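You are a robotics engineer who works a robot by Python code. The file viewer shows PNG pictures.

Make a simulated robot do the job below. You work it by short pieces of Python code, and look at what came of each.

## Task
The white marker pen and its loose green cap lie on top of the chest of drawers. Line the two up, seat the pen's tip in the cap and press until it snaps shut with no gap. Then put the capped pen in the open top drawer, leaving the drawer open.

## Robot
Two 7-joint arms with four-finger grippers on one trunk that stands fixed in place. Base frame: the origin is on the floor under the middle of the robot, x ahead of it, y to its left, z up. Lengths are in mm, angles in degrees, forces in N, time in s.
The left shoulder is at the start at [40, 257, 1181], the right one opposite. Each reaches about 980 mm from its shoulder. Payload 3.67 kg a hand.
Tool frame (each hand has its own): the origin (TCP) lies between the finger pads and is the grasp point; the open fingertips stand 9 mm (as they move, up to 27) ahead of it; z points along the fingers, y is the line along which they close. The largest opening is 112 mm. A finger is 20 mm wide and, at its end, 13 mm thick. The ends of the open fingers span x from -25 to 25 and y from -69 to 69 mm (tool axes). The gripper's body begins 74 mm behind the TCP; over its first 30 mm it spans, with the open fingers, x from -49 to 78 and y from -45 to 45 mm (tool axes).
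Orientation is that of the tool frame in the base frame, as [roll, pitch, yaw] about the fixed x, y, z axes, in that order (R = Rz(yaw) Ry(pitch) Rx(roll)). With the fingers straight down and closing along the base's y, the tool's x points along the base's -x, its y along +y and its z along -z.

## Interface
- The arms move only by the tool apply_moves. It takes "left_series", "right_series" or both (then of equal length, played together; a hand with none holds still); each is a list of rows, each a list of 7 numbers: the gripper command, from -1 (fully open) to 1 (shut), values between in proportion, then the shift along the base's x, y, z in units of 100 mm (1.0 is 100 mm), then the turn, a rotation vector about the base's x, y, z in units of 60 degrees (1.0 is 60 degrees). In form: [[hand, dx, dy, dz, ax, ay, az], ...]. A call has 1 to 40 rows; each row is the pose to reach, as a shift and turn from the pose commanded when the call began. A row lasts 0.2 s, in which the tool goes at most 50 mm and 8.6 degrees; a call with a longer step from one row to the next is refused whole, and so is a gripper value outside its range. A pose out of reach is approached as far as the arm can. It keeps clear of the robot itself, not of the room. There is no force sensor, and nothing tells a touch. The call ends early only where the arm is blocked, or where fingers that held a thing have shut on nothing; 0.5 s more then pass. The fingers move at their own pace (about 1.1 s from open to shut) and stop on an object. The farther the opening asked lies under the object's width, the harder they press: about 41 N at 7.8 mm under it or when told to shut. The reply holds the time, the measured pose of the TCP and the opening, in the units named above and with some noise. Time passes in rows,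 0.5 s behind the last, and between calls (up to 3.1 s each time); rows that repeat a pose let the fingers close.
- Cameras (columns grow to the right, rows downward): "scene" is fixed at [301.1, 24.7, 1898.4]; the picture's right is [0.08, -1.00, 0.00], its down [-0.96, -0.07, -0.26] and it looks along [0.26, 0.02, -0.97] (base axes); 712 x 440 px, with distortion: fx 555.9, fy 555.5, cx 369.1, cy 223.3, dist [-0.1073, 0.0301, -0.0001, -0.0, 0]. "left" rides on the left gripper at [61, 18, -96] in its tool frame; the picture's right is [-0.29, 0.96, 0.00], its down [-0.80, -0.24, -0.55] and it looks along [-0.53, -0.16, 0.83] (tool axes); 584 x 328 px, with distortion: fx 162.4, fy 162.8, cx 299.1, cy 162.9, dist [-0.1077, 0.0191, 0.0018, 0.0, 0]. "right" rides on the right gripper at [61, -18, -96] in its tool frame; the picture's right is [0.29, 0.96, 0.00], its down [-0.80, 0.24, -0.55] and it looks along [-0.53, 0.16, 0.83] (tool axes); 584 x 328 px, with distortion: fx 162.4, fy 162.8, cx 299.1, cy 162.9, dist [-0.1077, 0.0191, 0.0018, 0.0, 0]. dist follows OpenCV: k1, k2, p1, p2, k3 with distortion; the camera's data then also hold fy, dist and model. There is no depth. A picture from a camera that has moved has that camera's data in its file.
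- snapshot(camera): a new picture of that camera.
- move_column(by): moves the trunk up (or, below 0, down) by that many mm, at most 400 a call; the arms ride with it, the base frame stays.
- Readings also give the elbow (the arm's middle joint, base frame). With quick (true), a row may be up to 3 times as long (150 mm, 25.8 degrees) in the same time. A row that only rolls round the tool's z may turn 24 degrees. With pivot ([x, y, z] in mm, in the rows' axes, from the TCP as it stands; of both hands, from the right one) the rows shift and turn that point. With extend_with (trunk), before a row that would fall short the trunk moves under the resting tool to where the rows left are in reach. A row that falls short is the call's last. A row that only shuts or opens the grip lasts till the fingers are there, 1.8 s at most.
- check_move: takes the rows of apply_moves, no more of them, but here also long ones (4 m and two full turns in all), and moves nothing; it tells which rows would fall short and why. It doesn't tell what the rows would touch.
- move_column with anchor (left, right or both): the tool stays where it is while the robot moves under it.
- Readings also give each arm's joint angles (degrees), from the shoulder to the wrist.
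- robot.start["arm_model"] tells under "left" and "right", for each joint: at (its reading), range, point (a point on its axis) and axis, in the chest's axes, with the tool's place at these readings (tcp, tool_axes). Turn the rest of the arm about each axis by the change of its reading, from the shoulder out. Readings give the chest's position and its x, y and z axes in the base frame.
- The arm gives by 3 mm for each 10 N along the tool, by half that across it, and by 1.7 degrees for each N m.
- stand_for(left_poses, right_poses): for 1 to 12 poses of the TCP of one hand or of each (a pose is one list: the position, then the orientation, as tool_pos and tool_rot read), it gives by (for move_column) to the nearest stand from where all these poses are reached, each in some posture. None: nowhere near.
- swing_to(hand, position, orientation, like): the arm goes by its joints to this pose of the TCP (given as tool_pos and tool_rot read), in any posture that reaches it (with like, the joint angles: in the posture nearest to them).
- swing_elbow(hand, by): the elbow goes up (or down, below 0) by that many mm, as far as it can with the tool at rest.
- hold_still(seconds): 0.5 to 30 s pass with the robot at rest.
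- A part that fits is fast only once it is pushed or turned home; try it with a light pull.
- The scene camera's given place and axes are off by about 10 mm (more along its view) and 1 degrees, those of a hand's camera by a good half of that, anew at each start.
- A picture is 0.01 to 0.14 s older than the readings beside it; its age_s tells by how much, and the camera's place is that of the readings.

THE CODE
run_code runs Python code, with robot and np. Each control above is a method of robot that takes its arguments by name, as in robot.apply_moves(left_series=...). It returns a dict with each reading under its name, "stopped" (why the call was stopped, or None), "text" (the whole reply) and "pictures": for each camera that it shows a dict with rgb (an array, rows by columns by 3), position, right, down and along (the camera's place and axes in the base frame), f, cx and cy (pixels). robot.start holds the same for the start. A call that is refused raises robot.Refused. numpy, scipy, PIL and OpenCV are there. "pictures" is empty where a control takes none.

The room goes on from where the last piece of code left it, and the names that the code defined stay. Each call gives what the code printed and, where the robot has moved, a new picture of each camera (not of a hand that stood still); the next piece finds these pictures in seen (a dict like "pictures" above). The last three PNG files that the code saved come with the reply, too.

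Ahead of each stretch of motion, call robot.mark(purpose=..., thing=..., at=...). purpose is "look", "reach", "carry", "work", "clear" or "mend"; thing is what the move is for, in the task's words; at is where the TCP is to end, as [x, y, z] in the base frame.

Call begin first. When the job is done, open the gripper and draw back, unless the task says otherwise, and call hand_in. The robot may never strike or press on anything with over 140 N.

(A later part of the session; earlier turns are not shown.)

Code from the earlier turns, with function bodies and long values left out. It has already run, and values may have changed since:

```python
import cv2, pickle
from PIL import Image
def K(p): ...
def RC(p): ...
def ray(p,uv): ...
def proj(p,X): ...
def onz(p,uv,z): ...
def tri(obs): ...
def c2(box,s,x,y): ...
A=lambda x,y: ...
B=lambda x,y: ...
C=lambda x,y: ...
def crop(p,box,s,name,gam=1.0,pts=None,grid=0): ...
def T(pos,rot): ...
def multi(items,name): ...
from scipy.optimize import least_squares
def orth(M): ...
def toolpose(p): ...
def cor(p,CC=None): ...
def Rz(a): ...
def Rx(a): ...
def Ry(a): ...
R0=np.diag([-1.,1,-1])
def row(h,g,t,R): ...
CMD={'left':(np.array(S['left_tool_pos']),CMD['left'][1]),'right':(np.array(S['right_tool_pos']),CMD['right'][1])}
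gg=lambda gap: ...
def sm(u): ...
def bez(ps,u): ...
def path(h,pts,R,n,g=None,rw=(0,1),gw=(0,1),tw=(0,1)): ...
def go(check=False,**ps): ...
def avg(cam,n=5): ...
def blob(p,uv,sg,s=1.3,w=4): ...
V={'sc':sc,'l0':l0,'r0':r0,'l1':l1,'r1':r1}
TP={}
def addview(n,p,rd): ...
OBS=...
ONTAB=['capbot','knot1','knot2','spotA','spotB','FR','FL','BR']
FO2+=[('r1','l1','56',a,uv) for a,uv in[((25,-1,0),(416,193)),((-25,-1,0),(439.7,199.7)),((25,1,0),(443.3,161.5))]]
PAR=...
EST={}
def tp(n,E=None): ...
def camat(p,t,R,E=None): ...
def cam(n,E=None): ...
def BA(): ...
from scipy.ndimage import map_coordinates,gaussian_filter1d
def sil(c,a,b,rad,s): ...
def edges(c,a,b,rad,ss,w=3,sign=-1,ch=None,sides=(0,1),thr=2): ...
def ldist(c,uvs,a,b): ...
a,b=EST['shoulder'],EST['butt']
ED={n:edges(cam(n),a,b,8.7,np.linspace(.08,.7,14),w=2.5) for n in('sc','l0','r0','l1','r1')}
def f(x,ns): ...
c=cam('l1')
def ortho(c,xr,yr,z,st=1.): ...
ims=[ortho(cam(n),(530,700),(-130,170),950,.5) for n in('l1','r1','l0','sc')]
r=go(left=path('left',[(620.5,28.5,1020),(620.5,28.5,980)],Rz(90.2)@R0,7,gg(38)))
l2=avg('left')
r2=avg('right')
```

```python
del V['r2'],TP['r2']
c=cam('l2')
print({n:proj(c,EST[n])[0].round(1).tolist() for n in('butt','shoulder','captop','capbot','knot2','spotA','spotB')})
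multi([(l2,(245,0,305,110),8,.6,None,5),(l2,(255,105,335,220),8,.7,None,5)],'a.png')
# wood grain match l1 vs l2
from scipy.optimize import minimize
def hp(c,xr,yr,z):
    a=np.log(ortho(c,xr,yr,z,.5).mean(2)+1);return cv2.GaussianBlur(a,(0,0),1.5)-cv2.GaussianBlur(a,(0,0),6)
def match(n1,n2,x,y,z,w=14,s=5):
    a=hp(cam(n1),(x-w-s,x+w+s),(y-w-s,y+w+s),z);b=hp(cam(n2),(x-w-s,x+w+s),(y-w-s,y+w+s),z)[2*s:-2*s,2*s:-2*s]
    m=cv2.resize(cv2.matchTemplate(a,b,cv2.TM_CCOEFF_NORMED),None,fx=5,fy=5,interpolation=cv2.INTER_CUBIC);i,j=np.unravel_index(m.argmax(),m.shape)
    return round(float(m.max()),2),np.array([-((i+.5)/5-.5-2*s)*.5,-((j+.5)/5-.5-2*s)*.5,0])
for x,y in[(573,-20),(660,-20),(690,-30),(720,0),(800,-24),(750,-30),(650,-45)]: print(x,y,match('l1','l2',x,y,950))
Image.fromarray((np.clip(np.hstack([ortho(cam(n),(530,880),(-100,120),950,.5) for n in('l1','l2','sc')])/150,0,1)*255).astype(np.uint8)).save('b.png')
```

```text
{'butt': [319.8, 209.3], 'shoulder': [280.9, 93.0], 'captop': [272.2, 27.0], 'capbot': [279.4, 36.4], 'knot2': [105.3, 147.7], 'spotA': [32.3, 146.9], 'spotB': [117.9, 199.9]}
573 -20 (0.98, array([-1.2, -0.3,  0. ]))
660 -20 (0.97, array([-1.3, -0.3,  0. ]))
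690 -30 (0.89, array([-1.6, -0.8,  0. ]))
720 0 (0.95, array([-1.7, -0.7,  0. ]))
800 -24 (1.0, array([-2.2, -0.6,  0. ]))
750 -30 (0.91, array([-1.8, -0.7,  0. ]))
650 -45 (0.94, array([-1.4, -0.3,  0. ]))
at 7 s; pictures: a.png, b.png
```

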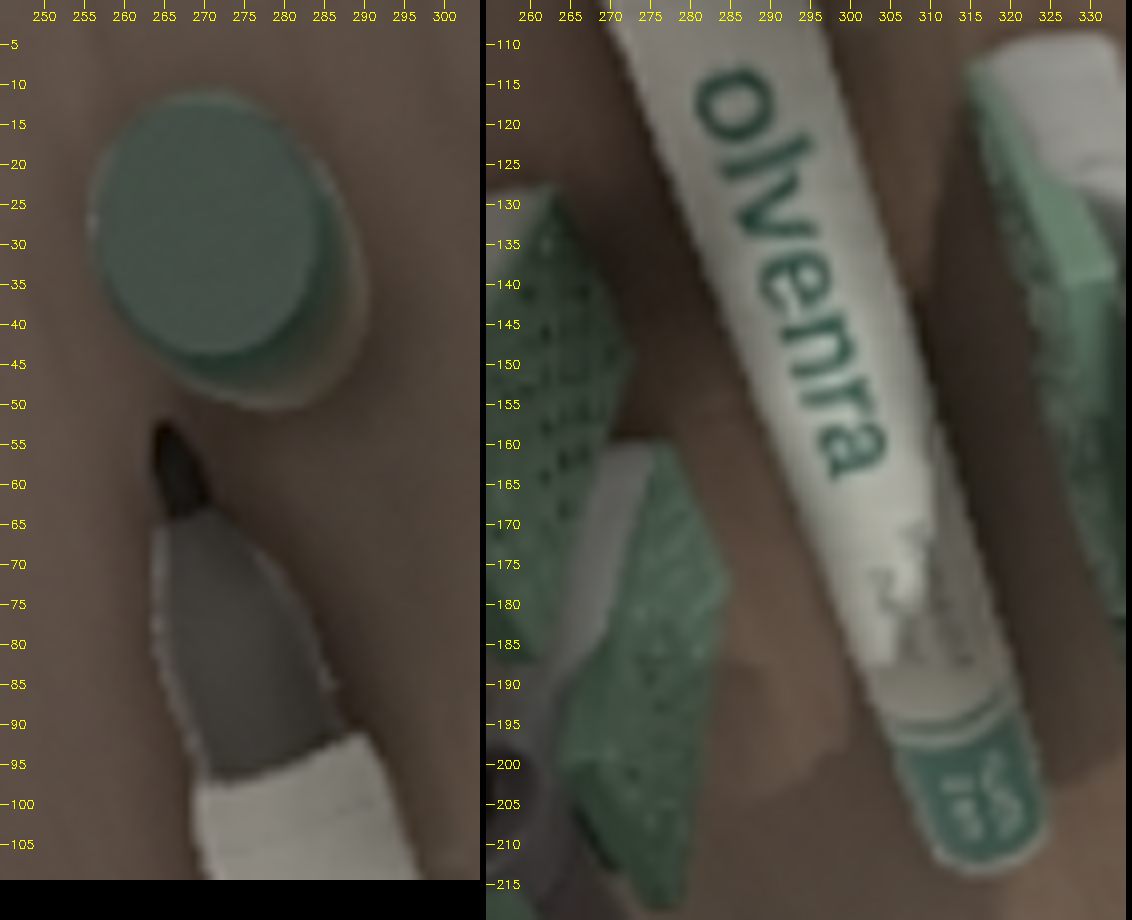

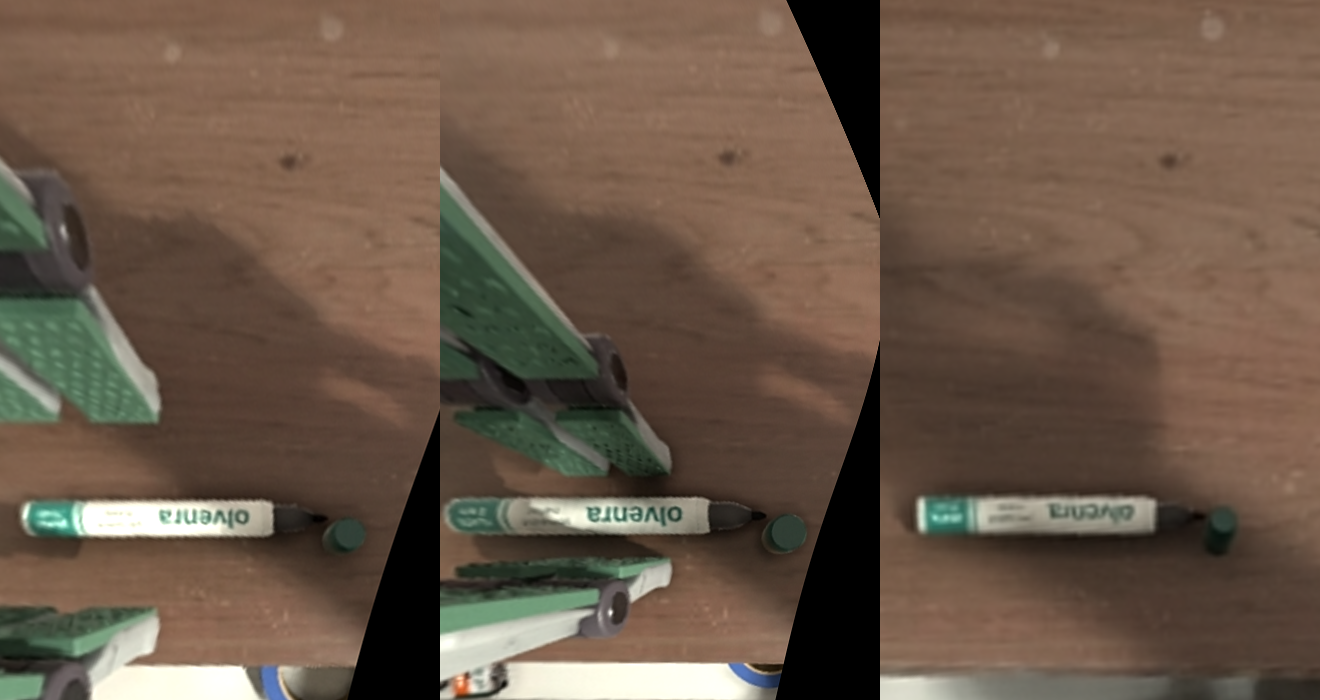

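```python
OBS['butt'].append(('l2',(317.3,210.3)));OBS['shoulder'].append(('l2',(279.5,94.7)));OBS['captop'].append(('l2',(270.3,27.4)));OBS['capbot'].append(('l2',(278.2,37)))
OBS['tip']=[('l2',(264.6,52)),('l1',(262.6,41.7)),('sc',(429,191.1))]
for i,(x,y) in enumerate([(573,-20),(660,-20),(690,-30),(720,0),(800,-24),(750,-30),(650,-45)]):
    X=np.array([x,y,950.]);sc_,d=match('l1','l2',x,y,950)
    o=[('l2',proj(cam('l2'),X)[0]),('l1',proj(cam('l1'),X+d)[0])]
    s_,d2=match('sc','l2',x,y,950);print(s_,d2)
    if s_>.8:o.append(('sc',proj(cam('sc'),X+d2)[0]))
    OBS['w%d'%i]=o;ONTAB.append('w%d'%i)
PAR['g38']=(np.array([19.2,26.]),[.5,5])
FO2+=[('l2','l2','38',a,uv) for a,uv in[((25,-1,0),(263,127.6)),((5,-1,0),(273,149.3)),((-5,-1,0),(277.3,159.8)),((-25,-1,0),(285,177)),((25,1,0),(314.3,112.7))]]
FO2=[o for o in FO2 if o[3][2]==0]
BA()
t,R=tp('l2')
for n in('butt','shoulder','tip'): print(n,(R.T@(EST[n]-t)).round(1))
print(t)
```

```text
0.89 [-1.2 -0.4  0. ]
0.86 [-1.7 -1.2  0. ]
0.72 [-1.8 -2.7  0. ]
0.76 [-1.3 -0.4  0. ]
0.99 [-1.8 -0.7  0. ]
0.85 [-1.9 -0.7  0. ]
0.88 [-1.8 -0.8  0. ]
sc rms 0.2 []
l0 rms 0.29 []
r0 rms 0.41 [('butt', [-1.4, 0.5]), ('spotA', [0.1, 1.1])]
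l1 rms 0.28 []
r1 rms 0.38 []
l2 rms 0.21 []
scene [  1.89  -3.41 -18.73  -0.09  -1.07  -0.04] [5.  5.6 3.1 0.3 0.3 0.1]
left [-0.05 -4.48  6.78 -0.3   0.57 -0.04] [0.4 0.5 0.7 0.2 0.2 0.1]
right [-1.5  -3.04 -2.38 -0.58  0.42 -0.44] [0.4 0.6 0.8 0.2 0.2 0.1]
fx [24.67  4.99 45.  ] [ 0.2  0.1 10. ]
g112 [56.02  8.89] [0.2 0.6]
g56 [27.83 24.93] [0.2 0.7]
tab [950.18] [1.3]
vl0 [ 0.62 -0.03  0.18 -0.07 -0.05  0.04] [0.8 0.8 0.7 0.1 0.1 0.1]
vr0 [-0.23 -0.25  0.39  0.06 -0.04  0.02] [0.7 0.7 0.8 0.1 0.1 0.1]
vl1 [ 0.09 -0.41  0.43  0.02  0.06 -0.01] [0.5 0.6 0.6 0.1 0.1 0.1]
vr1 [-0.49  1.08 -0.79 -0.03  0.01  0.05] [0.6 0.7 0.7 0.1 0.1 0.1]
butt [620.19  99.06 961.45] [0.7 0.9 1.2]
shoulder [619.84 -17.2  961.46] [0.6 0.6 1.2]
captop [610.64 -49.41 982.78] [0.6 0.6 1.3]
capbot [610.8  -49.02 950.22] [0.6 0.6 1.3]
knot1 [ 616.63 -115.37  950.22] [0.8 0.8 1.3]
knot2 [801.45 -24.88 950.15] [1.3 0.8 1.4]
spotA [867.42 -45.82 950.19] [1.6 0.9 1.4]
spotB [857.53  34.42 950.18] [1.6 1.  1.4]
FR [ 549.56 -215.79  949.18] [0.8 0.9 1.8]
FL [548.8  576.49 949.13] [1.4 2.4 2. ]
BR [ 989.99 -216.46  950.11] [2.7 1.6 2. ]
g38 [19.61 26.63] [0.2 0.8]
vl2 [ 0.   -0.25 -0.31 -0.03  0.02  0.01] [0.5 0.5 0.6 0.1 0.1 0.1]
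tip [620.05 -42.88 960.64] [1.1 0.7 5.3]
w0 [572.77 -20.76 950.17] [0.6 0.6 1.3]
w1 [659.62 -20.83 950.18] [0.7 0.6 1.4]
w2 [689.54 -30.94 950.19] [0.9 0.6 1.4]
w3 [719.89  -0.82 950.19] [1.  0.7 1.4]
w4 [800.17 -24.93 950.21] [1.3 0.8 1.4]
w5 [749.82 -30.95 950.18] [1.1 0.7 1.4]
w6 [649.49 -45.76 950.17] [0.7 0.6 1.4]
butt [-71.8   0.2  21.6]
shoulder [44.4  0.8 21.2]
tip [70.1  0.6 22. ]
[620.43712584  27.165246   982.82575863]
at 7 s; pictures: none, as the robot has not moved
```

```python
robot.mark(purpose='reach',thing='white marker pen',at=[620,27.5,981])
t=np.array([620.1,28.5,978.]);RL=CMD['left'][1]
r=go(left=[(gg(26),t,RL),(1.,t,RL)])
l3=avg('left');addview('l3',l3,r)
crop(l3,(200,0,380,250),4,'a.png',.7,None,10)
```

```text
stopped None
clock: 7.2
left_tool_pos: [619.5, 27.2, 980.0]
left_tool_rot: [-179.7, 0.2, -89.9]
left_finger_gap: 16.2
left_joint angles: [105.7, 19.2, -107.9, 80.2, 106.4, -80.4, 147.4]
left_elbow: [371.6, 343.9, 1264.8]
right_tool_pos: [603.8, -167.5, 1085.9]
right_tool_rot: [179.9, 0.0, -180.0]
right_finger_gap: 55.9
right_joint angles: [108.0, 39.1, -96.3, 89.9, -76.4, 95.0, -129.4]
right_elbow: [319.6, -451.0, 1265.4]
left joints allow a turn about the tool's z of: [320.0, -30.0]
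trunk travel left (down, up): [-301.0, 212.0]
chest position: [7.3, -1.7, 1180.1]
chest axes: [[1.0, 0.0, -0.0055], [0.0, 1.0, 0.0006], [0.0055, -0.0006, 1.0]]
cmd left [620.1  28.5 978. ] [180.    0.  -89.8]
l3 [618.7  27.3 980.3] [619.5  27.2 980. ]
at 7 s; pictures: scene, left, a.png
```

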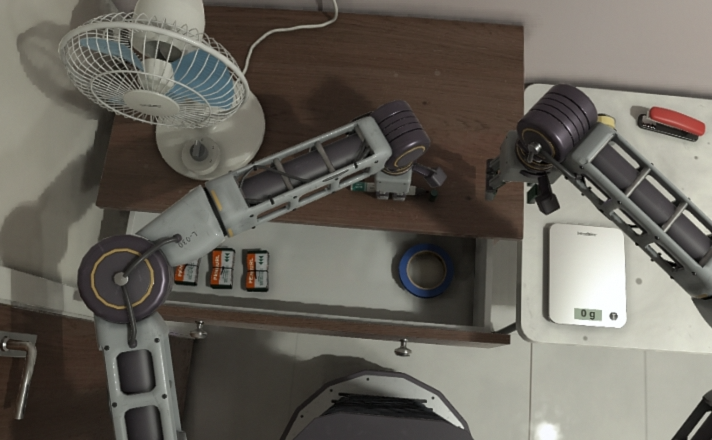

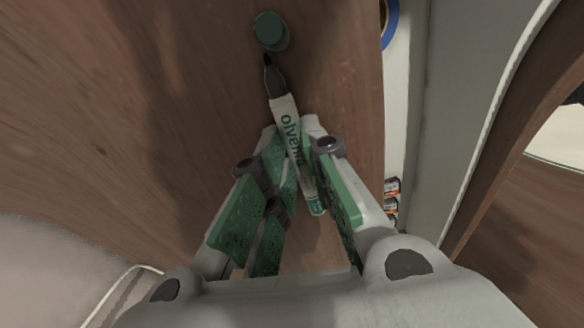

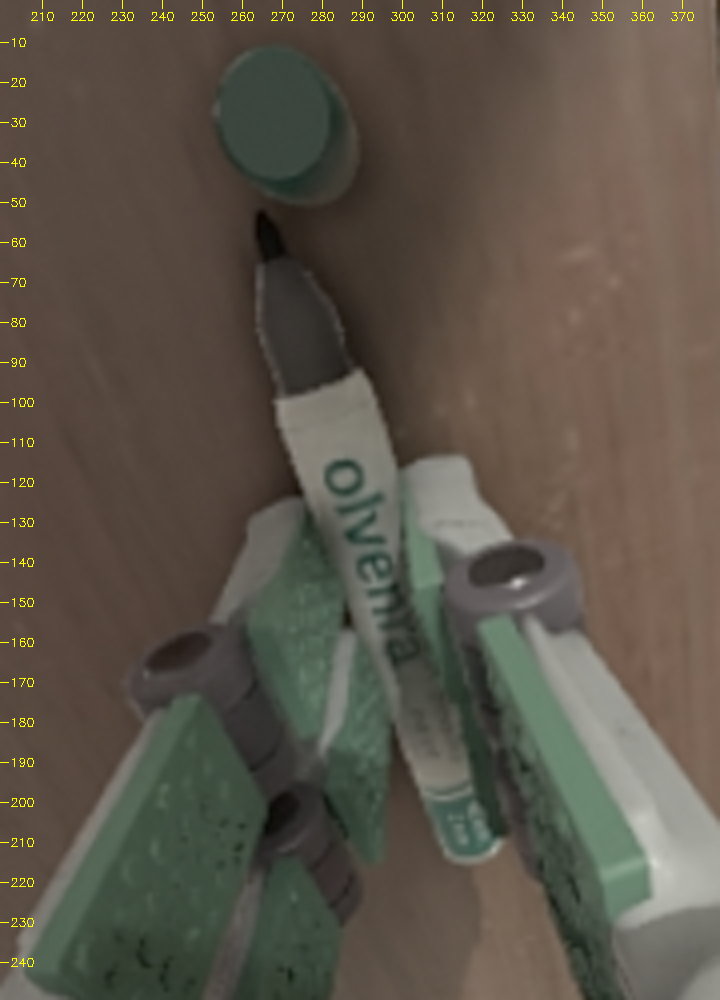

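```python
pl=path('left',[(620,40,1040),(590,130,1070),(570,152,1070)],Rz(90)@R0,13,tw=(0,.8))
pr=path('right',[(610,-70,1085),(611.8,-48.7,1028)],R0,13,gg(46),tw=(.22,1))
print([round(a[1][1]-b[1][1]) for a,b in zip(pl,pr)])
go(True,left=pl,right=pr)
robot.mark(purpose='reach',thing='green cap',at=[611,-49,1028])
r=go(left=pl,right=pr)
l4=avg('left');r4=avg('right');addview('l4',l4,r);addview('r4',r4,r)
c=cam('r4');pts=proj(c,[EST['captop'],EST['capbot']]);print(pts)
crop(r4,(260,90,345,185),10,'a.png',.55,pts,5)
```

```text
[195, 199, 209, 219, 226, 230, 231, 227, 220, 213, 206, 202, 201]
left_series max step 27.511036206301416 0.023031406463359654
right_series max step 20.408123173138257 9.040347925879858e-19
every row is in reach
stopped None
clock: 10.9
left_tool_pos: [569.3, 149.4, 1072.4]
left_tool_rot: [-179.8, 0.2, -89.9]
left_finger_gap: 16.2
left_joint angles: [116.3, 39.6, -106.9, 97.4, 109.4, -87.9, 144.5]
left_elbow: [307.1, 459.0, 1303.7]
right_tool_pos: [609.8, -50.6, 1028.9]
right_tool_rot: [-179.9, 0.3, 180.0]
right_finger_gap: 46.7
right_joint angles: [102.8, 24.6, -97.1, 83.8, -78.8, 89.5, -121.5]
right_elbow: [363.9, -374.2, 1249.0]
left joints allow a turn about the tool's z of: [310.0, -30.0]
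right joints allow a turn about the tool's z of: [300.0, -50.0]
trunk travel left (down, up): [-301.0, 212.0]
chest position: [6.5, 0.2, 1178.9]
chest axes: [[1.0, 0.0, -0.0053], [0.0, 1.0, -0.0004], [0.0053, 0.0004, 1.0]]
cmd left [ 570.  152. 1070.] [180.   0. -90.]
cmd right [ 611.8  -48.7 1028. ] [180.   0. 180.]
l4 [ 568.6  152.3 1072.7] [ 569.3  149.4 1072.4]
r4 [ 609.6  -50.5 1028.5] [ 609.8  -50.6 1028.9]
[[300.35470797 138.40190982]
 [300.5098587  126.02963673]]
at 11 s; pictures: scene, right, left, a.png
```

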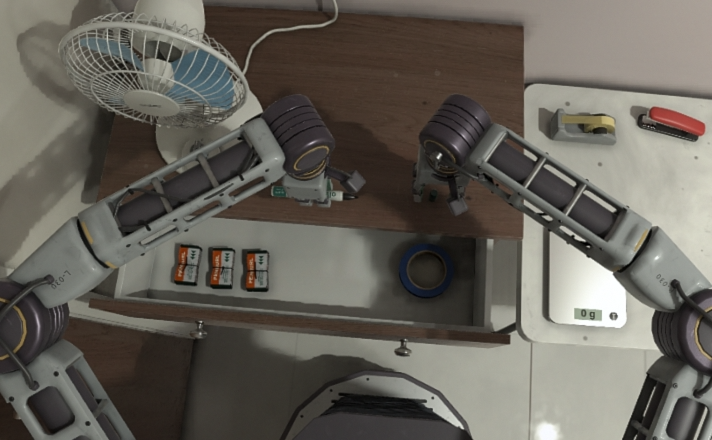

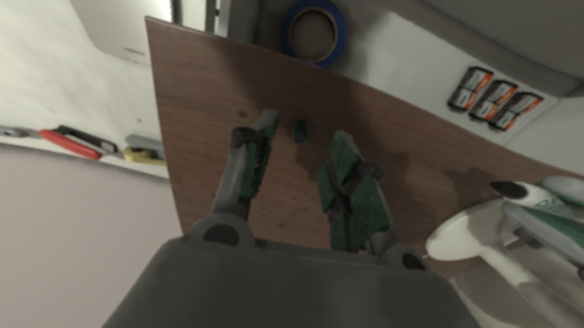

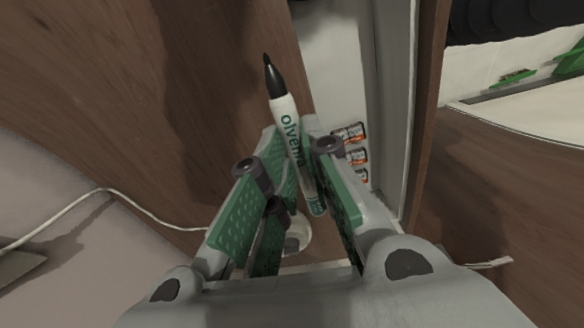

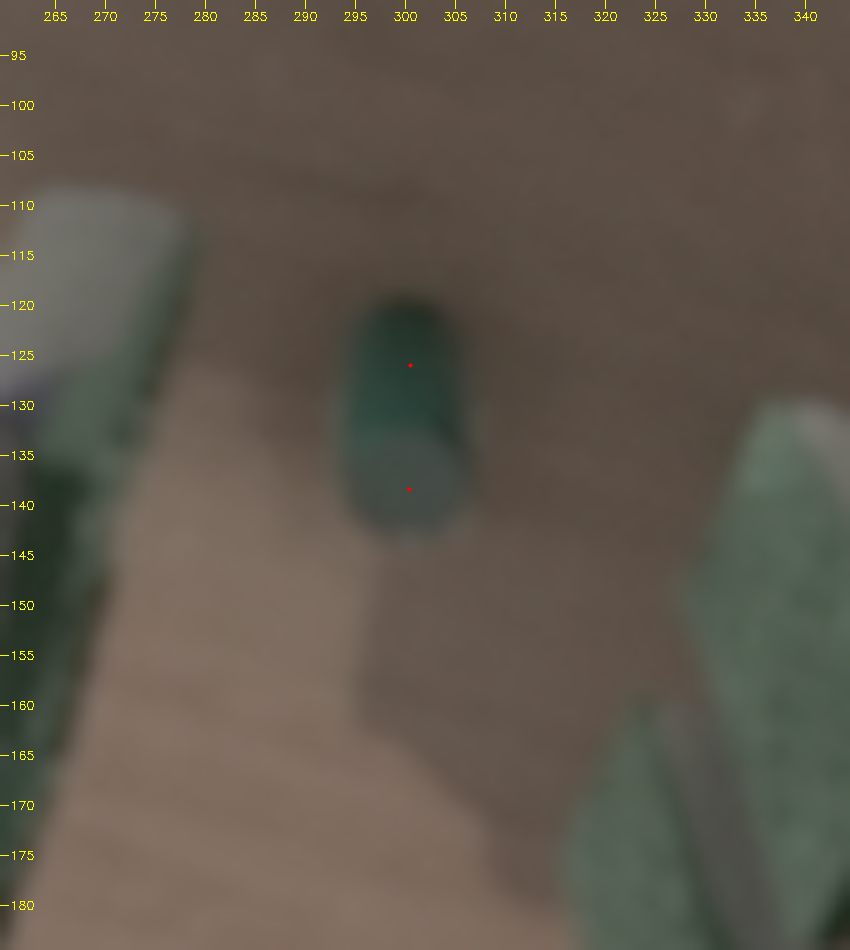

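```python
c=cam('r4');t,R=tp('r4')
X=onz(c,(300.2,137.8),982.8);print(X,R.T@(X-t),t)
for uv in[(290.6,37),(279,50.6),(287,47),(268,48)]: print(np.linalg.norm((onz(cam('l2'),uv,951)-EST['captop'])[:2]))
tg=CMD['right'][0]+np.r_[(X-t)[:2],987-t[2]];print(tg)
robot.mark(purpose='reach',thing='green cap',at=[610.5,-49.4,987])
r=go(right=path('right',[tg+[0,0,20],tg],R0,5,gg(32)))
r5=avg('right');addview('r5',r5,r)
c=cam('r5');t,R=tp('r5');pts=proj(c,[t+R@[0,0,t[2]-982.8],t+R@[0,0,t[2]-951]]+[t+R@[x,y,27] for x in(25,5,-5,-25) for y in(-16,16)])
crop(r5,(260,90,345,185),10,'a.png',.55,pts,5)
```

```text
[610.06424917 -49.74402861 982.8       ] [-0.13228556  0.89723059 45.90161973] [ 609.67809204  -50.53318392 1028.70217133]
7.759867102109906
8.070575885768484
8.12469806580545
9.239791310148053
[612.18615714 -47.91084469 986.29782867]
stopped None
clock: 12.2
left_tool_pos: [569.2, 149.7, 1072.5]
left_tool_rot: [-179.7, 0.2, -89.9]
left_finger_gap: 16.2
left_joint angles: [116.3, 39.6, -106.9, 97.4, 109.4, -87.9, 144.5]
left_elbow: [307.1, 459.0, 1303.7]
right_tool_pos: [609.5, -50.6, 985.9]
right_tool_rot: [-179.6, 0.0, 179.9]
right_finger_gap: 33.6
right_joint angles: [99.7, 24.6, -98.7, 84.3, -81.2, 86.5, -121.1]
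right_elbow: [368.7, -372.7, 1232.7]
right joints allow a turn about the tool's z of: [300.0, -50.0]
trunk travel left (down, up): [-301.0, 212.0]
chest position: [6.5, 0.4, 1178.9]
chest axes: [[1.0, 0.0, -0.0053], [0.0, 1.0, -0.0005], [0.0053, 0.0005, 1.0]]
cmd right [612.2 -47.9 986.3] [180.   0. 180.]
r5 [610.2 -49.1 984.3] [609.5 -50.6 985.9]
at 12 s; pictures: scene, right, a.png
```

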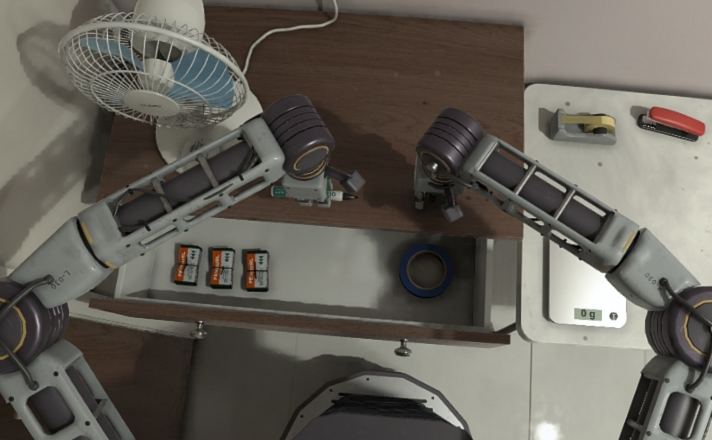

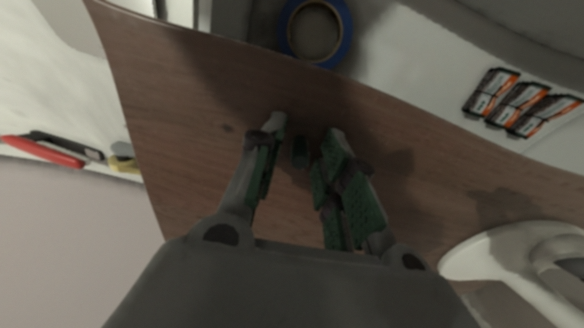

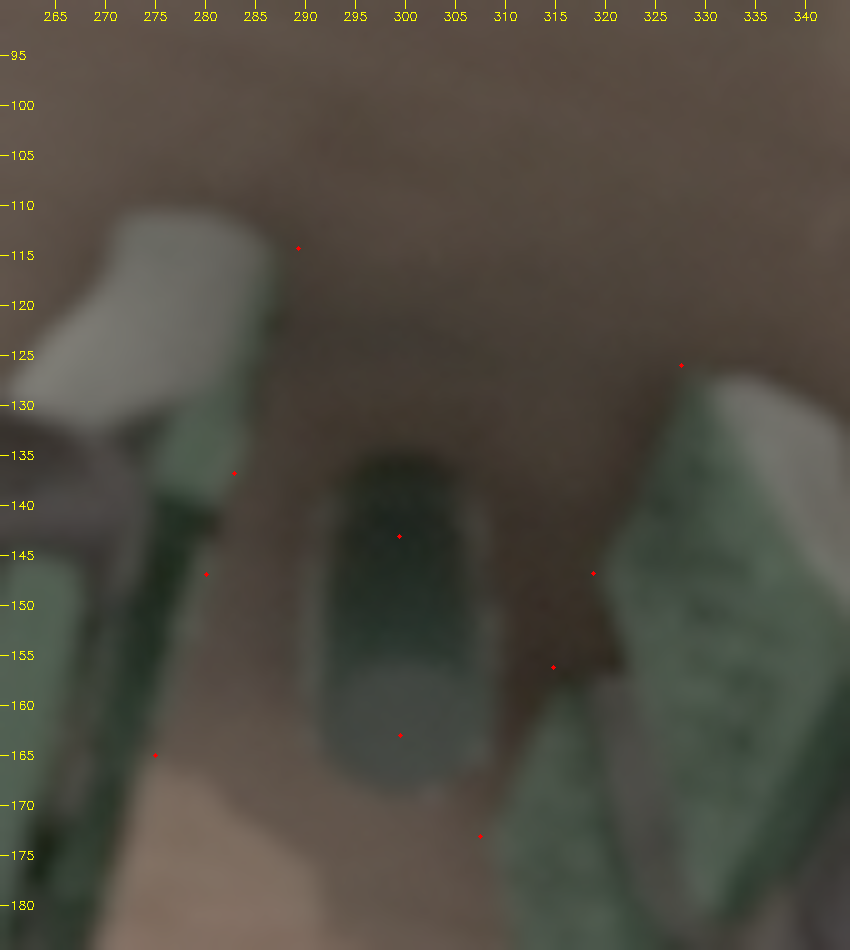

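```python
r=go(right=[(1.,)+CMD['right']])
r6=avg('right');addview('r6',r6,r)
c=cam('r6');t,R=tp('r6');pts=proj(c,[t+R@[0,0,t[2]-982.8],t+R@[0,0,t[2]-951]])
crop(r6,(260,90,345,185),10,'a.png',.55,pts,5)
RR=Rx(90)@R0
pr=path('right',[(612,-50,1050),(585,-30,1056),(571,15,1053)],RR,18,rw=(.12,1))
go(True,right=pr)
```

```text
stopped None
clock: 13.0
left_tool_pos: [569.2, 149.7, 1072.5]
left_tool_rot: [-179.7, 0.2, -89.9]
left_finger_gap: 16.2
left_joint angles: [116.3, 39.6, -106.9, 97.4, 109.4, -87.9, 144.5]
left_elbow: [307.1, 459.0, 1303.7]
right_tool_pos: [610.0, -50.8, 986.2]
right_tool_rot: [-179.6, 0.0, 179.9]
right_finger_gap: 11.5
right_joint angles: [99.7, 24.5, -98.6, 84.1, -81.2, 86.6, -121.2]
right_elbow: [367.0, -374.1, 1231.6]
right joints allow a turn about the tool's z of: [300.0, -50.0]
trunk travel left (down, up): [-301.0, 212.0]
chest position: [6.4, 0.4, 1178.9]
chest axes: [[1.0, 0.0, -0.0053], [0.0, 1.0, -0.0005], [0.0053, 0.0005, 1.0]]
cmd right [612.2 -47.9 986.3] [180.   0. 180.]
r6 [611.6 -49.5 985.7] [610.  -50.8 986.2]
right_series max step 8.973397767052884 8.487436926658699
every row is in reach
at 13 s; pictures: scene, right, a.png
```

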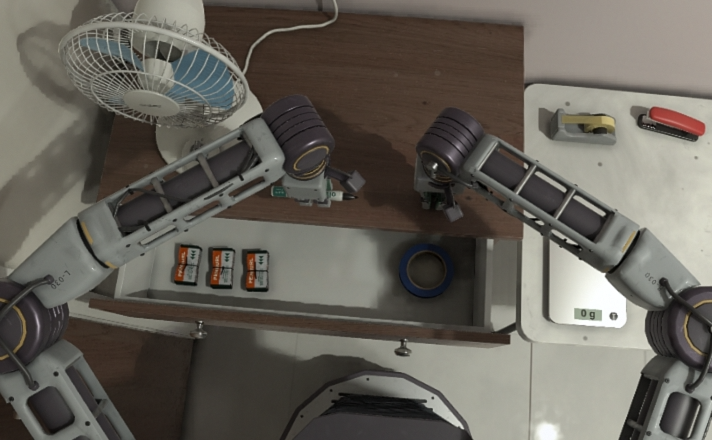

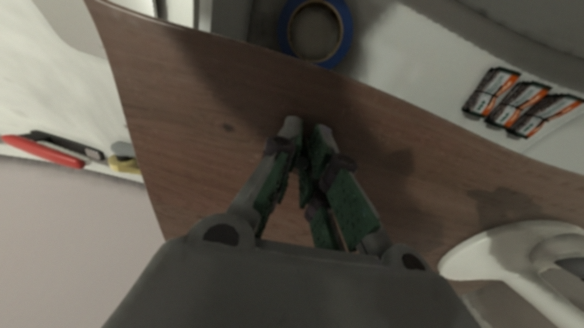

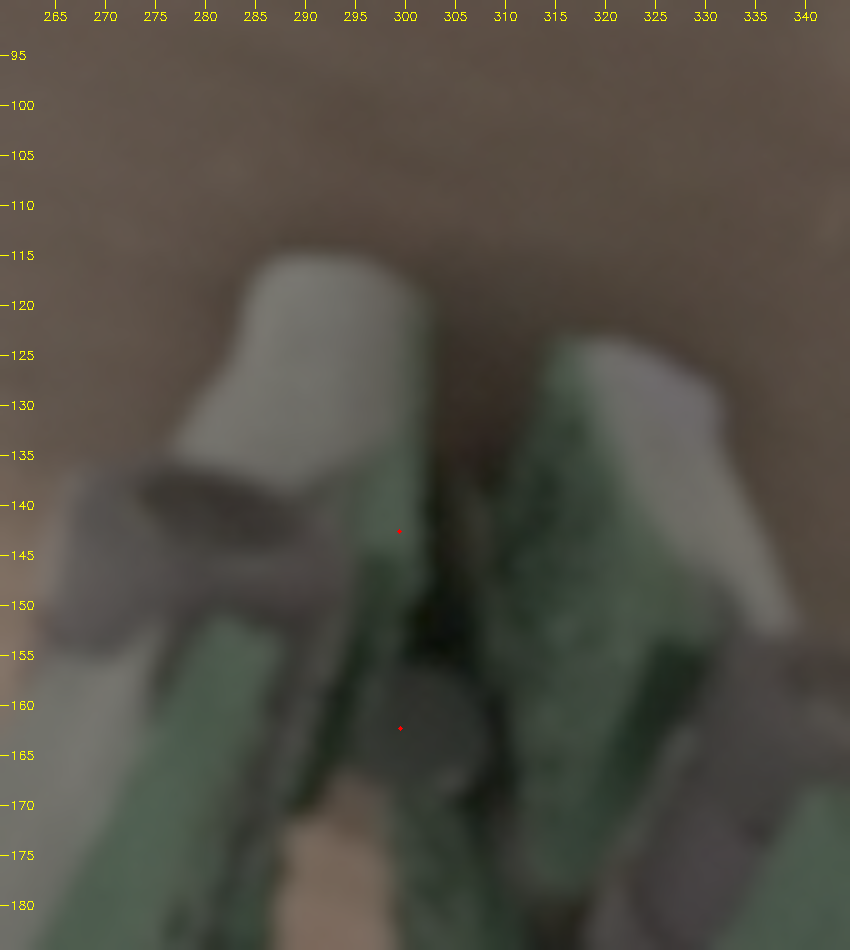

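```python
pr=path('right',[(612,-50,1060),(571,-40,1054),(570.5,40,1053.5)],RR,18,rw=(.1,1))
robot.mark(purpose='carry',thing='green cap',at=[569,38,1053])
r=go(right=pr)
l7=avg('left');r7=avg('right');s7=avg('scene');addview('l7',l7,r);addview('r7',r7,r)
cl,cr=cam('l7'),cam('r7');tl,Rl=tp('l7');tr,Rr=tp('r7')
W=[tl+Rl@[x,0,19] for x in(70,44.4)]+[tr+Rr@[0,0,z] for z in(3,34.5)]+[tr+Rr@[x,y,27] for x in(25,5,-5,-25) for y in(-5.75,5.75)]
print(np.round(W[:4],1))
crop(l7,(205,0,325,110),9,'a.png',.6,proj(cl,W),5)
crop(r7,(255,70,345,180),9,'b.png',.6,proj(cr,W),5)
crop(s7,(300,165,420,230),9,'c.png',.6,proj(cor(s7,EST),W),5)
```

```text
stopped None
clock: 17.1
left_tool_pos: [569.3, 149.3, 1072.5]
left_tool_rot: [-179.7, 0.2, -89.9]
left_finger_gap: 16.2
left_joint angles: [116.2, 39.6, -106.9, 97.4, 109.4, -87.9, 144.5]
left_elbow: [307.1, 459.0, 1303.7]
right_tool_pos: [568.8, 38.4, 1054.5]
right_tool_rot: [90.2, -0.1, -179.8]
right_finger_gap: 11.5
right_joint angles: [49.7, 38.8, -55.5, 98.0, -40.0, 43.8, -166.0]
right_elbow: [274.4, -451.9, 1008.7]
right joints allow a turn about the tool's z of: [360.0, -20.0]
trunk travel left (down, up): [-301.0, 212.0]
chest position: [6.0, -0.1, 1179.3]
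chest axes: [[1.0, -0.0001, -0.005], [0.0001, 1.0, -0.0001], [0.005, 0.0001, 1.0]]
cmd right [ 570.5   40.  1053.5] [  90.    0. -180.]
l7 [ 568.5  152.1 1072.7] [ 569.3  149.3 1072.5]
r7 [ 568.7   37.3 1053.6] [ 568.8   38.4 1054.5]
[[ 569.    80.8 1053.4]
 [ 569.   106.4 1053.5]
 [ 568.7   40.9 1054. ]
 [ 568.6   72.4 1053.9]]
at 17 s; pictures: scene, right, a.png, b.png, c.png
```

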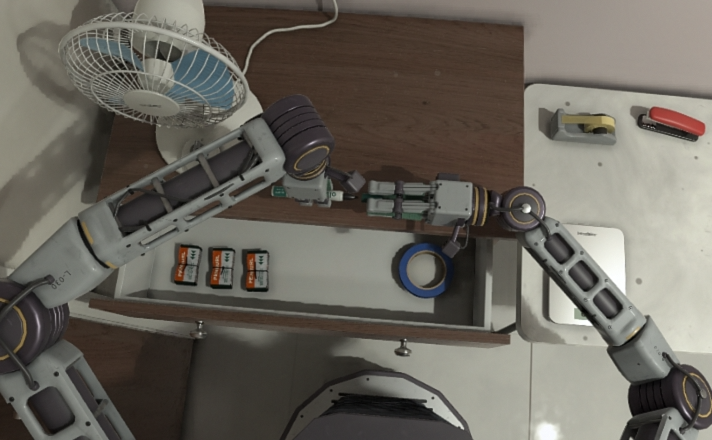

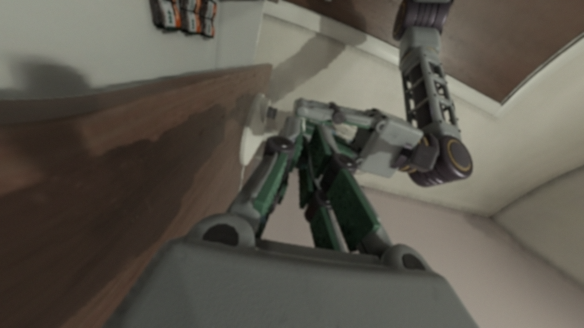

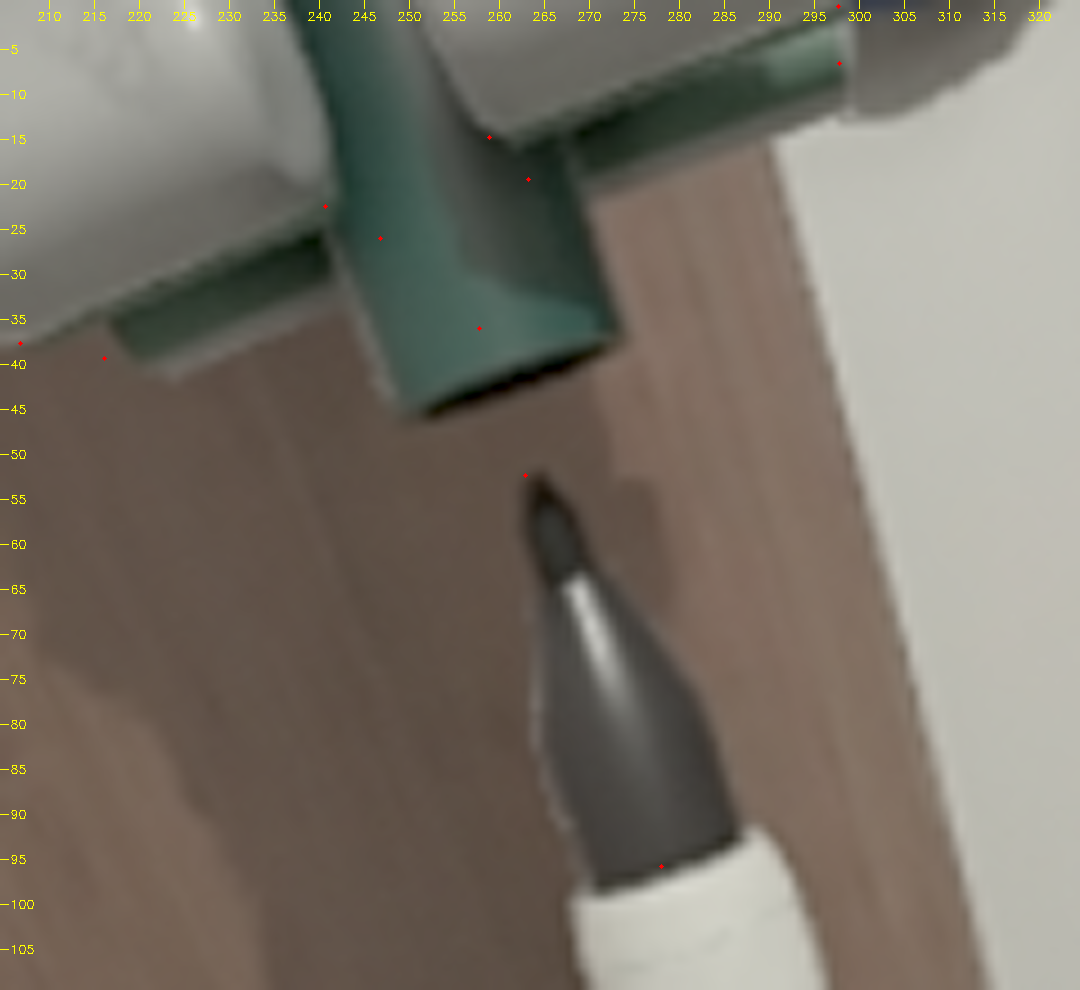

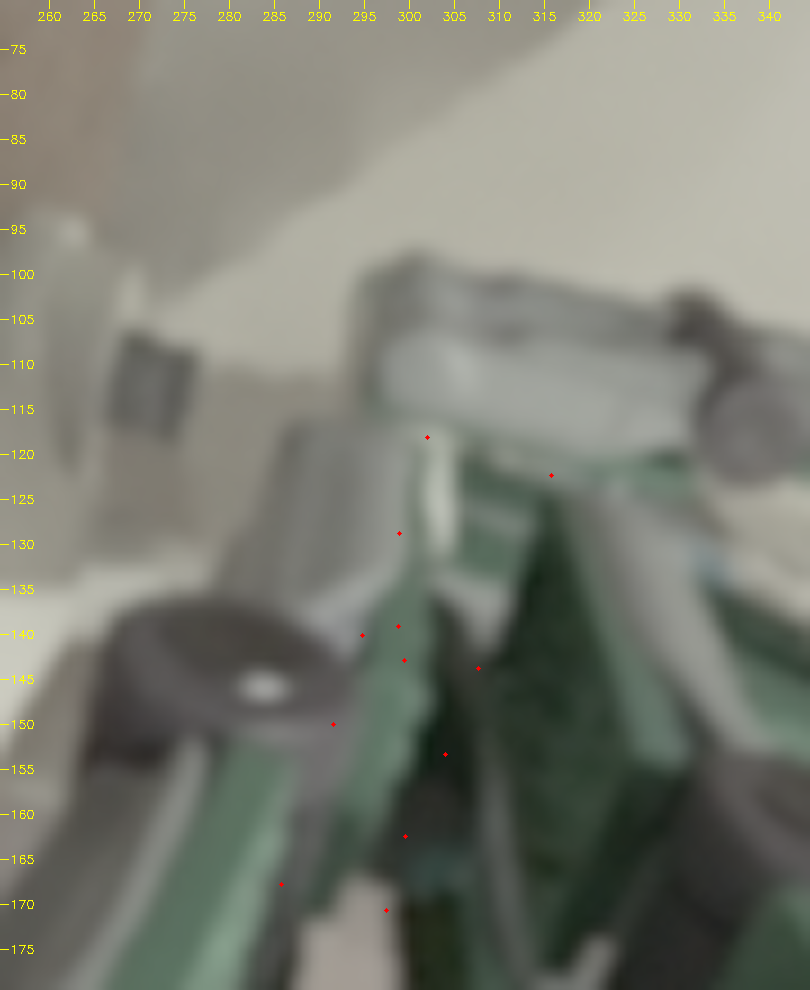

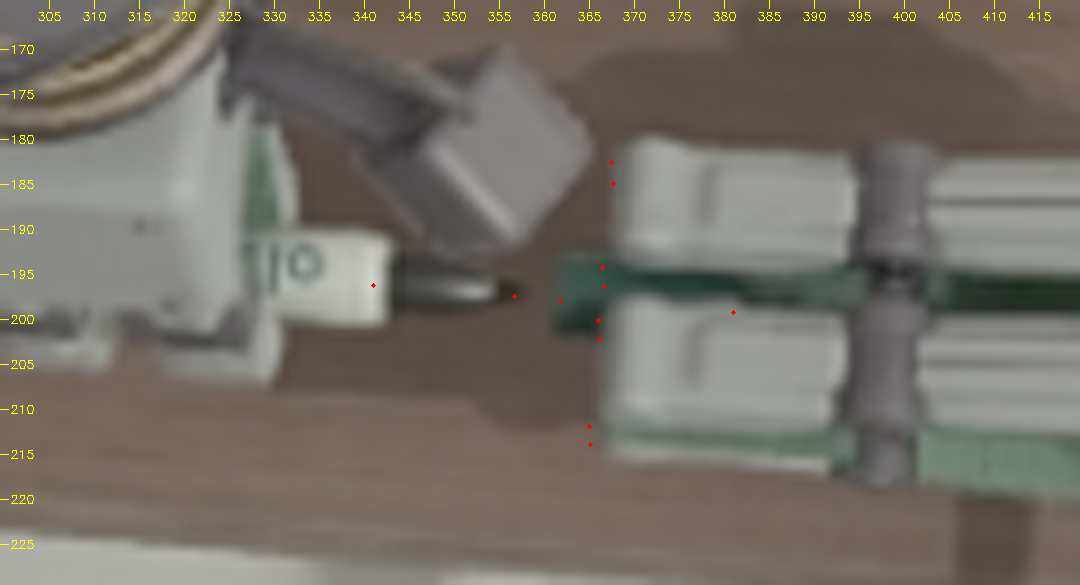

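```python
robot.mark(purpose='work',thing="pen's tip in the green cap",at=[569,66,1054])
tg=CMD['right'][0]+[0,28,-.3]
r=go(right=path('right',[tg],RR,7))
def look(tag):
    l=avg('left');rr=avg('right');s=avg('scene');addview('l'+tag,l,r);addview('r'+tag,rr,r)
    crop(l,(215,20,345,225),6,'a.png',.6,None,5)
    multi([(rr,(265,85,345,180),7,.6,None,5),(s,(265,165,400,230),7,.6,None,5)],'b.png')
    return l,rr,s
l8,r8,s8=look('8')
```

```text
stopped None
clock: 18.7
left_tool_pos: [570.2, 155.7, 1072.2]
left_tool_rot: [-179.7, 1.0, -89.6]
left_finger_gap: 16.2
left_joint angles: [116.4, 39.7, -107.2, 97.2, 109.0, -88.4, 144.6]
left_elbow: [304.1, 457.3, 1304.2]
right_tool_pos: [570.1, 59.2, 1054.7]
right_tool_rot: [90.5, 0.0, 179.9]
right_finger_gap: 11.5
right_joint angles: [48.8, 35.2, -54.1, 97.1, -44.9, 43.2, -163.0]
right_elbow: [281.8, -439.4, 994.7]
right joints allow a turn about the tool's z of: [360.0, -20.0]
trunk travel left (down, up): [-301.0, 212.0]
chest position: [6.0, 0.1, 1179.1]
chest axes: [[1.0, 0.0, -0.0049], [0.0, 1.0, -0.0002], [0.0049, 0.0002, 1.0]]
cmd right [ 570.5   68.  1053.2] [  90.    0. -180.]
l8 [ 569.6  156.1 1072.6] [ 570.2  155.7 1072.2]
r8 [ 570.6   60.1 1051.6] [ 570.1   59.2 1054.7]
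at 19 s; pictures: scene, right, left, a.png, b.png
```

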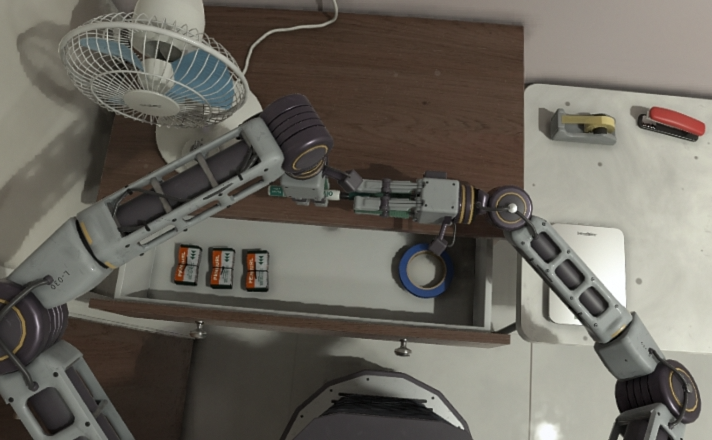

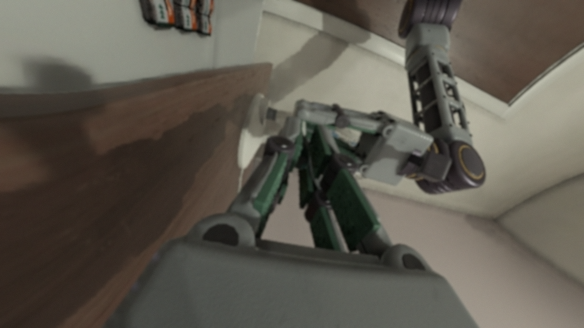

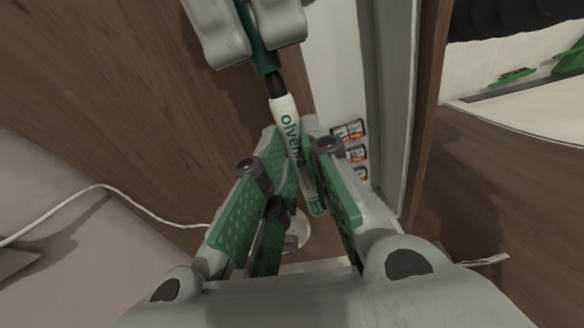

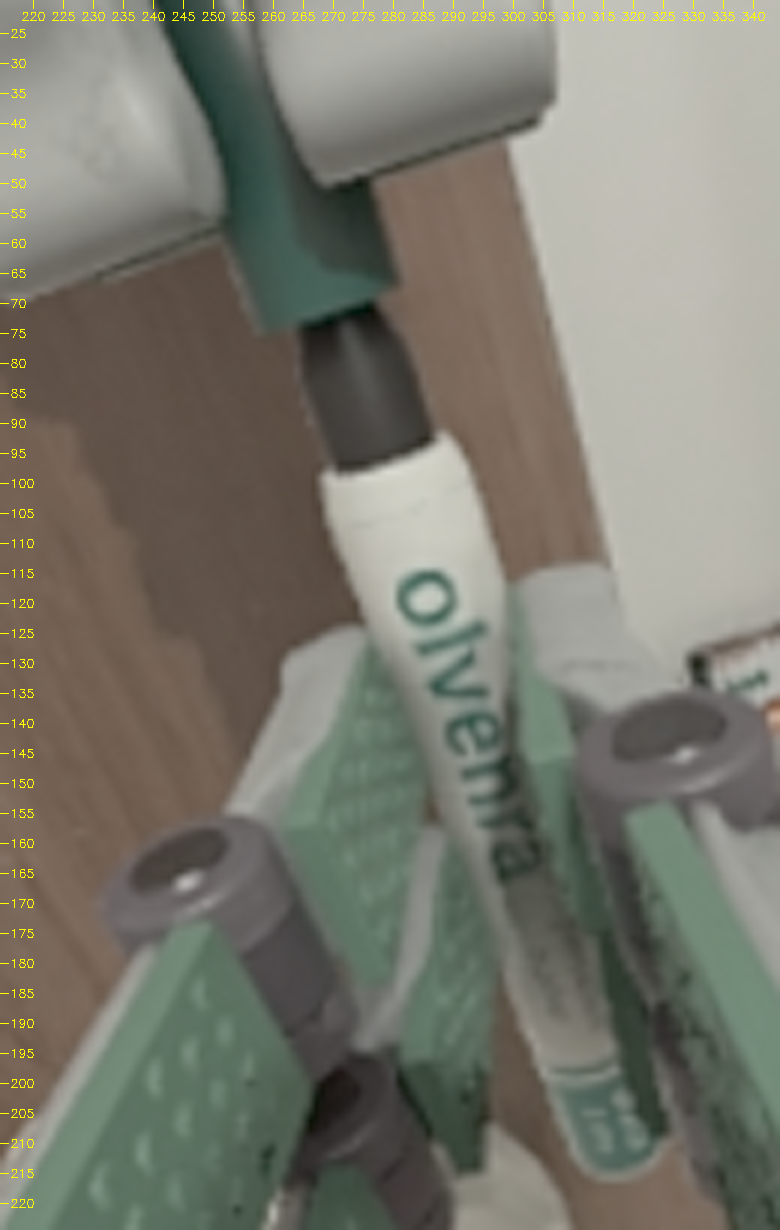

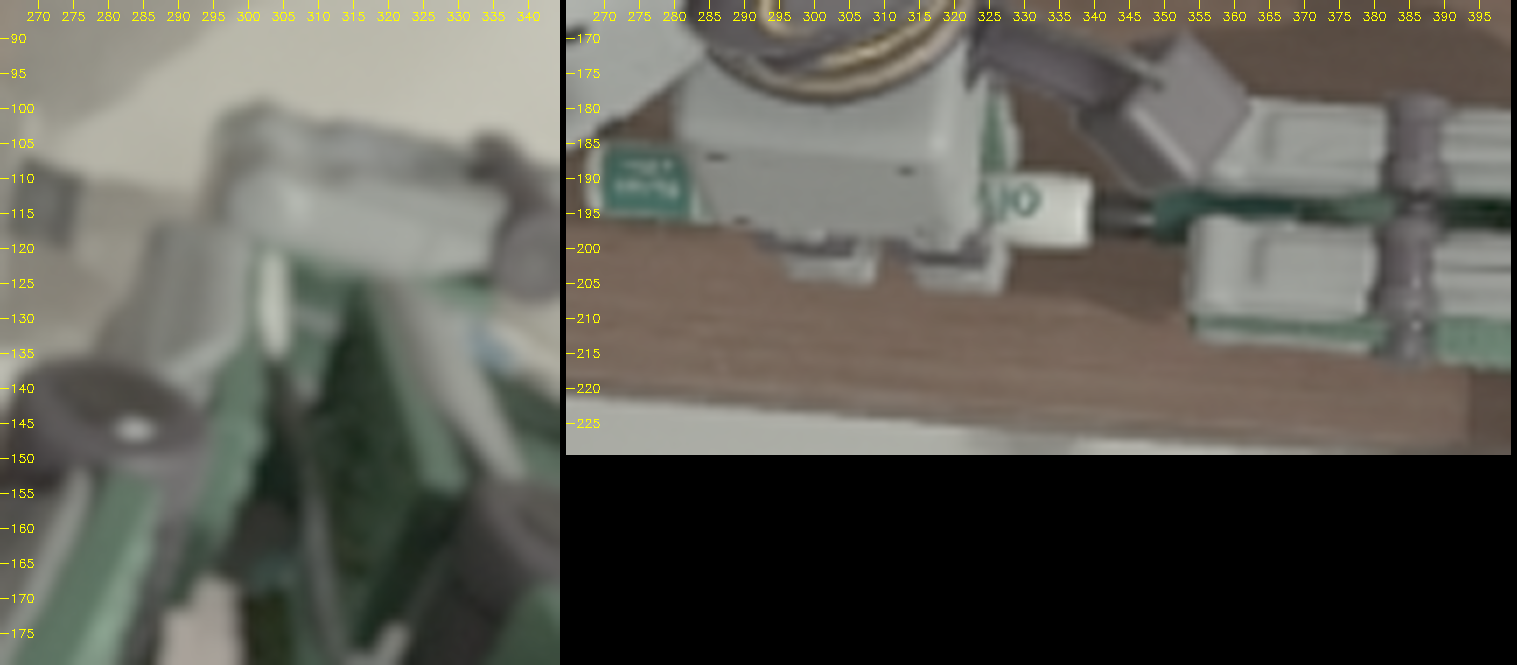

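```python
I3=np.eye(3);Z=np.zeros(3)
def tc(p): return camat(p,Z,I3)
for nm,p in(('r7',r7),('r8',r8)):
    print(nm)
    for v in (124,128,131,137,140,143,148): print(v,p['f32'][v,298:315].mean(1).round().astype(int))
    c=tc(p)
    for uv in[(305,124),(305,128),(305,131),(306,128),(307,140),(308,143)]: print(uv,ldist(c,[uv],Z,np.array([0,0,1.])).round(2),end=' ')
    print()
# left camera, rectified to the plane tool z=19
def orthoT(p,xr,yr,z,st=.1):
    return ortho(tc(p),xr,yr,z,st)
ims=[]
for p in(l7,l8):
    a=(np.clip(orthoT(p,(20,95),(-30,30),19)/255,0,1)**.6*255).astype(np.uint8).copy()
    for y in range(-30,31,5): cv2.line(a,((30-y)*10,0),((30-y)*10,12),(255,255,0),1)
    for x in range(20,95,5): cv2.putText(a,str(x),(0,(95-x)*10+4),0,.4,(255,255,0),1)
    a[::6,300]=(255,0,0);ims.append(a)
Image.fromarray(np.hstack(ims)).save('a.png')
multi([(r7,(285,95,325,160),14,.6,None,5),(r8,(285,95,325,160),14,.6,None,5)],'b.png')
```

```text
r7
124 [100  98  85  90 121 142 131  94  59  47  44  42  43  42  43  45  46]
128 [100  97  80  75  98 128 133 101  64  55  60  65  70  72  69  58  40]
131 [101  94  78  72  80  92  92  74  56  50  51  51  50  51  45  31  18]
137 [ 57  57  57  53  43  32  36  53  73  91 100  99  84  54  24   9   9]
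140 [55 56 58 56 45 29 20 22 34 54 66 62 41 20 11 11 11]
143 [56 56 54 47 33 20 16 19 22 25 24 17 11  9  9 11 13]
148 [60 65 67 59 40 19  8  8 12 15 17 18 16 14 14 14 14]
(305, 124) [6.58] (305, 128) [6.19] (305, 131) [5.92] (306, 128) [7.26] (307, 140) [7.08] (308, 143) [7.71] 
r8
124 [105 102  88  88 112 135 134 107  69  45  42  46  52  58  60  59  59]
128 [105 101  88  95 125 146 143 119  86  65  58  54  51  49  48  40  30]
131 [107  99  83  84 111 138 145 122  87  66  64  68  72  71  61  42  23]
137 [60 60 60 56 45 35 34 38 45 53 57 55 45 28 13  8 11]
140 [58 59 60 59 48 31 22 26 36 52 64 59 38 17 11 11 12]
143 [60 60 58 49 35 22 19 22 26 29 27 19 12 10 10 13 14]
148 [64 69 71 62 42 20 10 10 14 18 20 19 17 16 15 13 11]
(305, 124) [6.58] (305, 128) [6.19] (305, 131) [5.92] (306, 128) [7.26] (307, 140) [7.08] (308, 143) [7.71]
at 19 s; pictures: a.png, b.png
```

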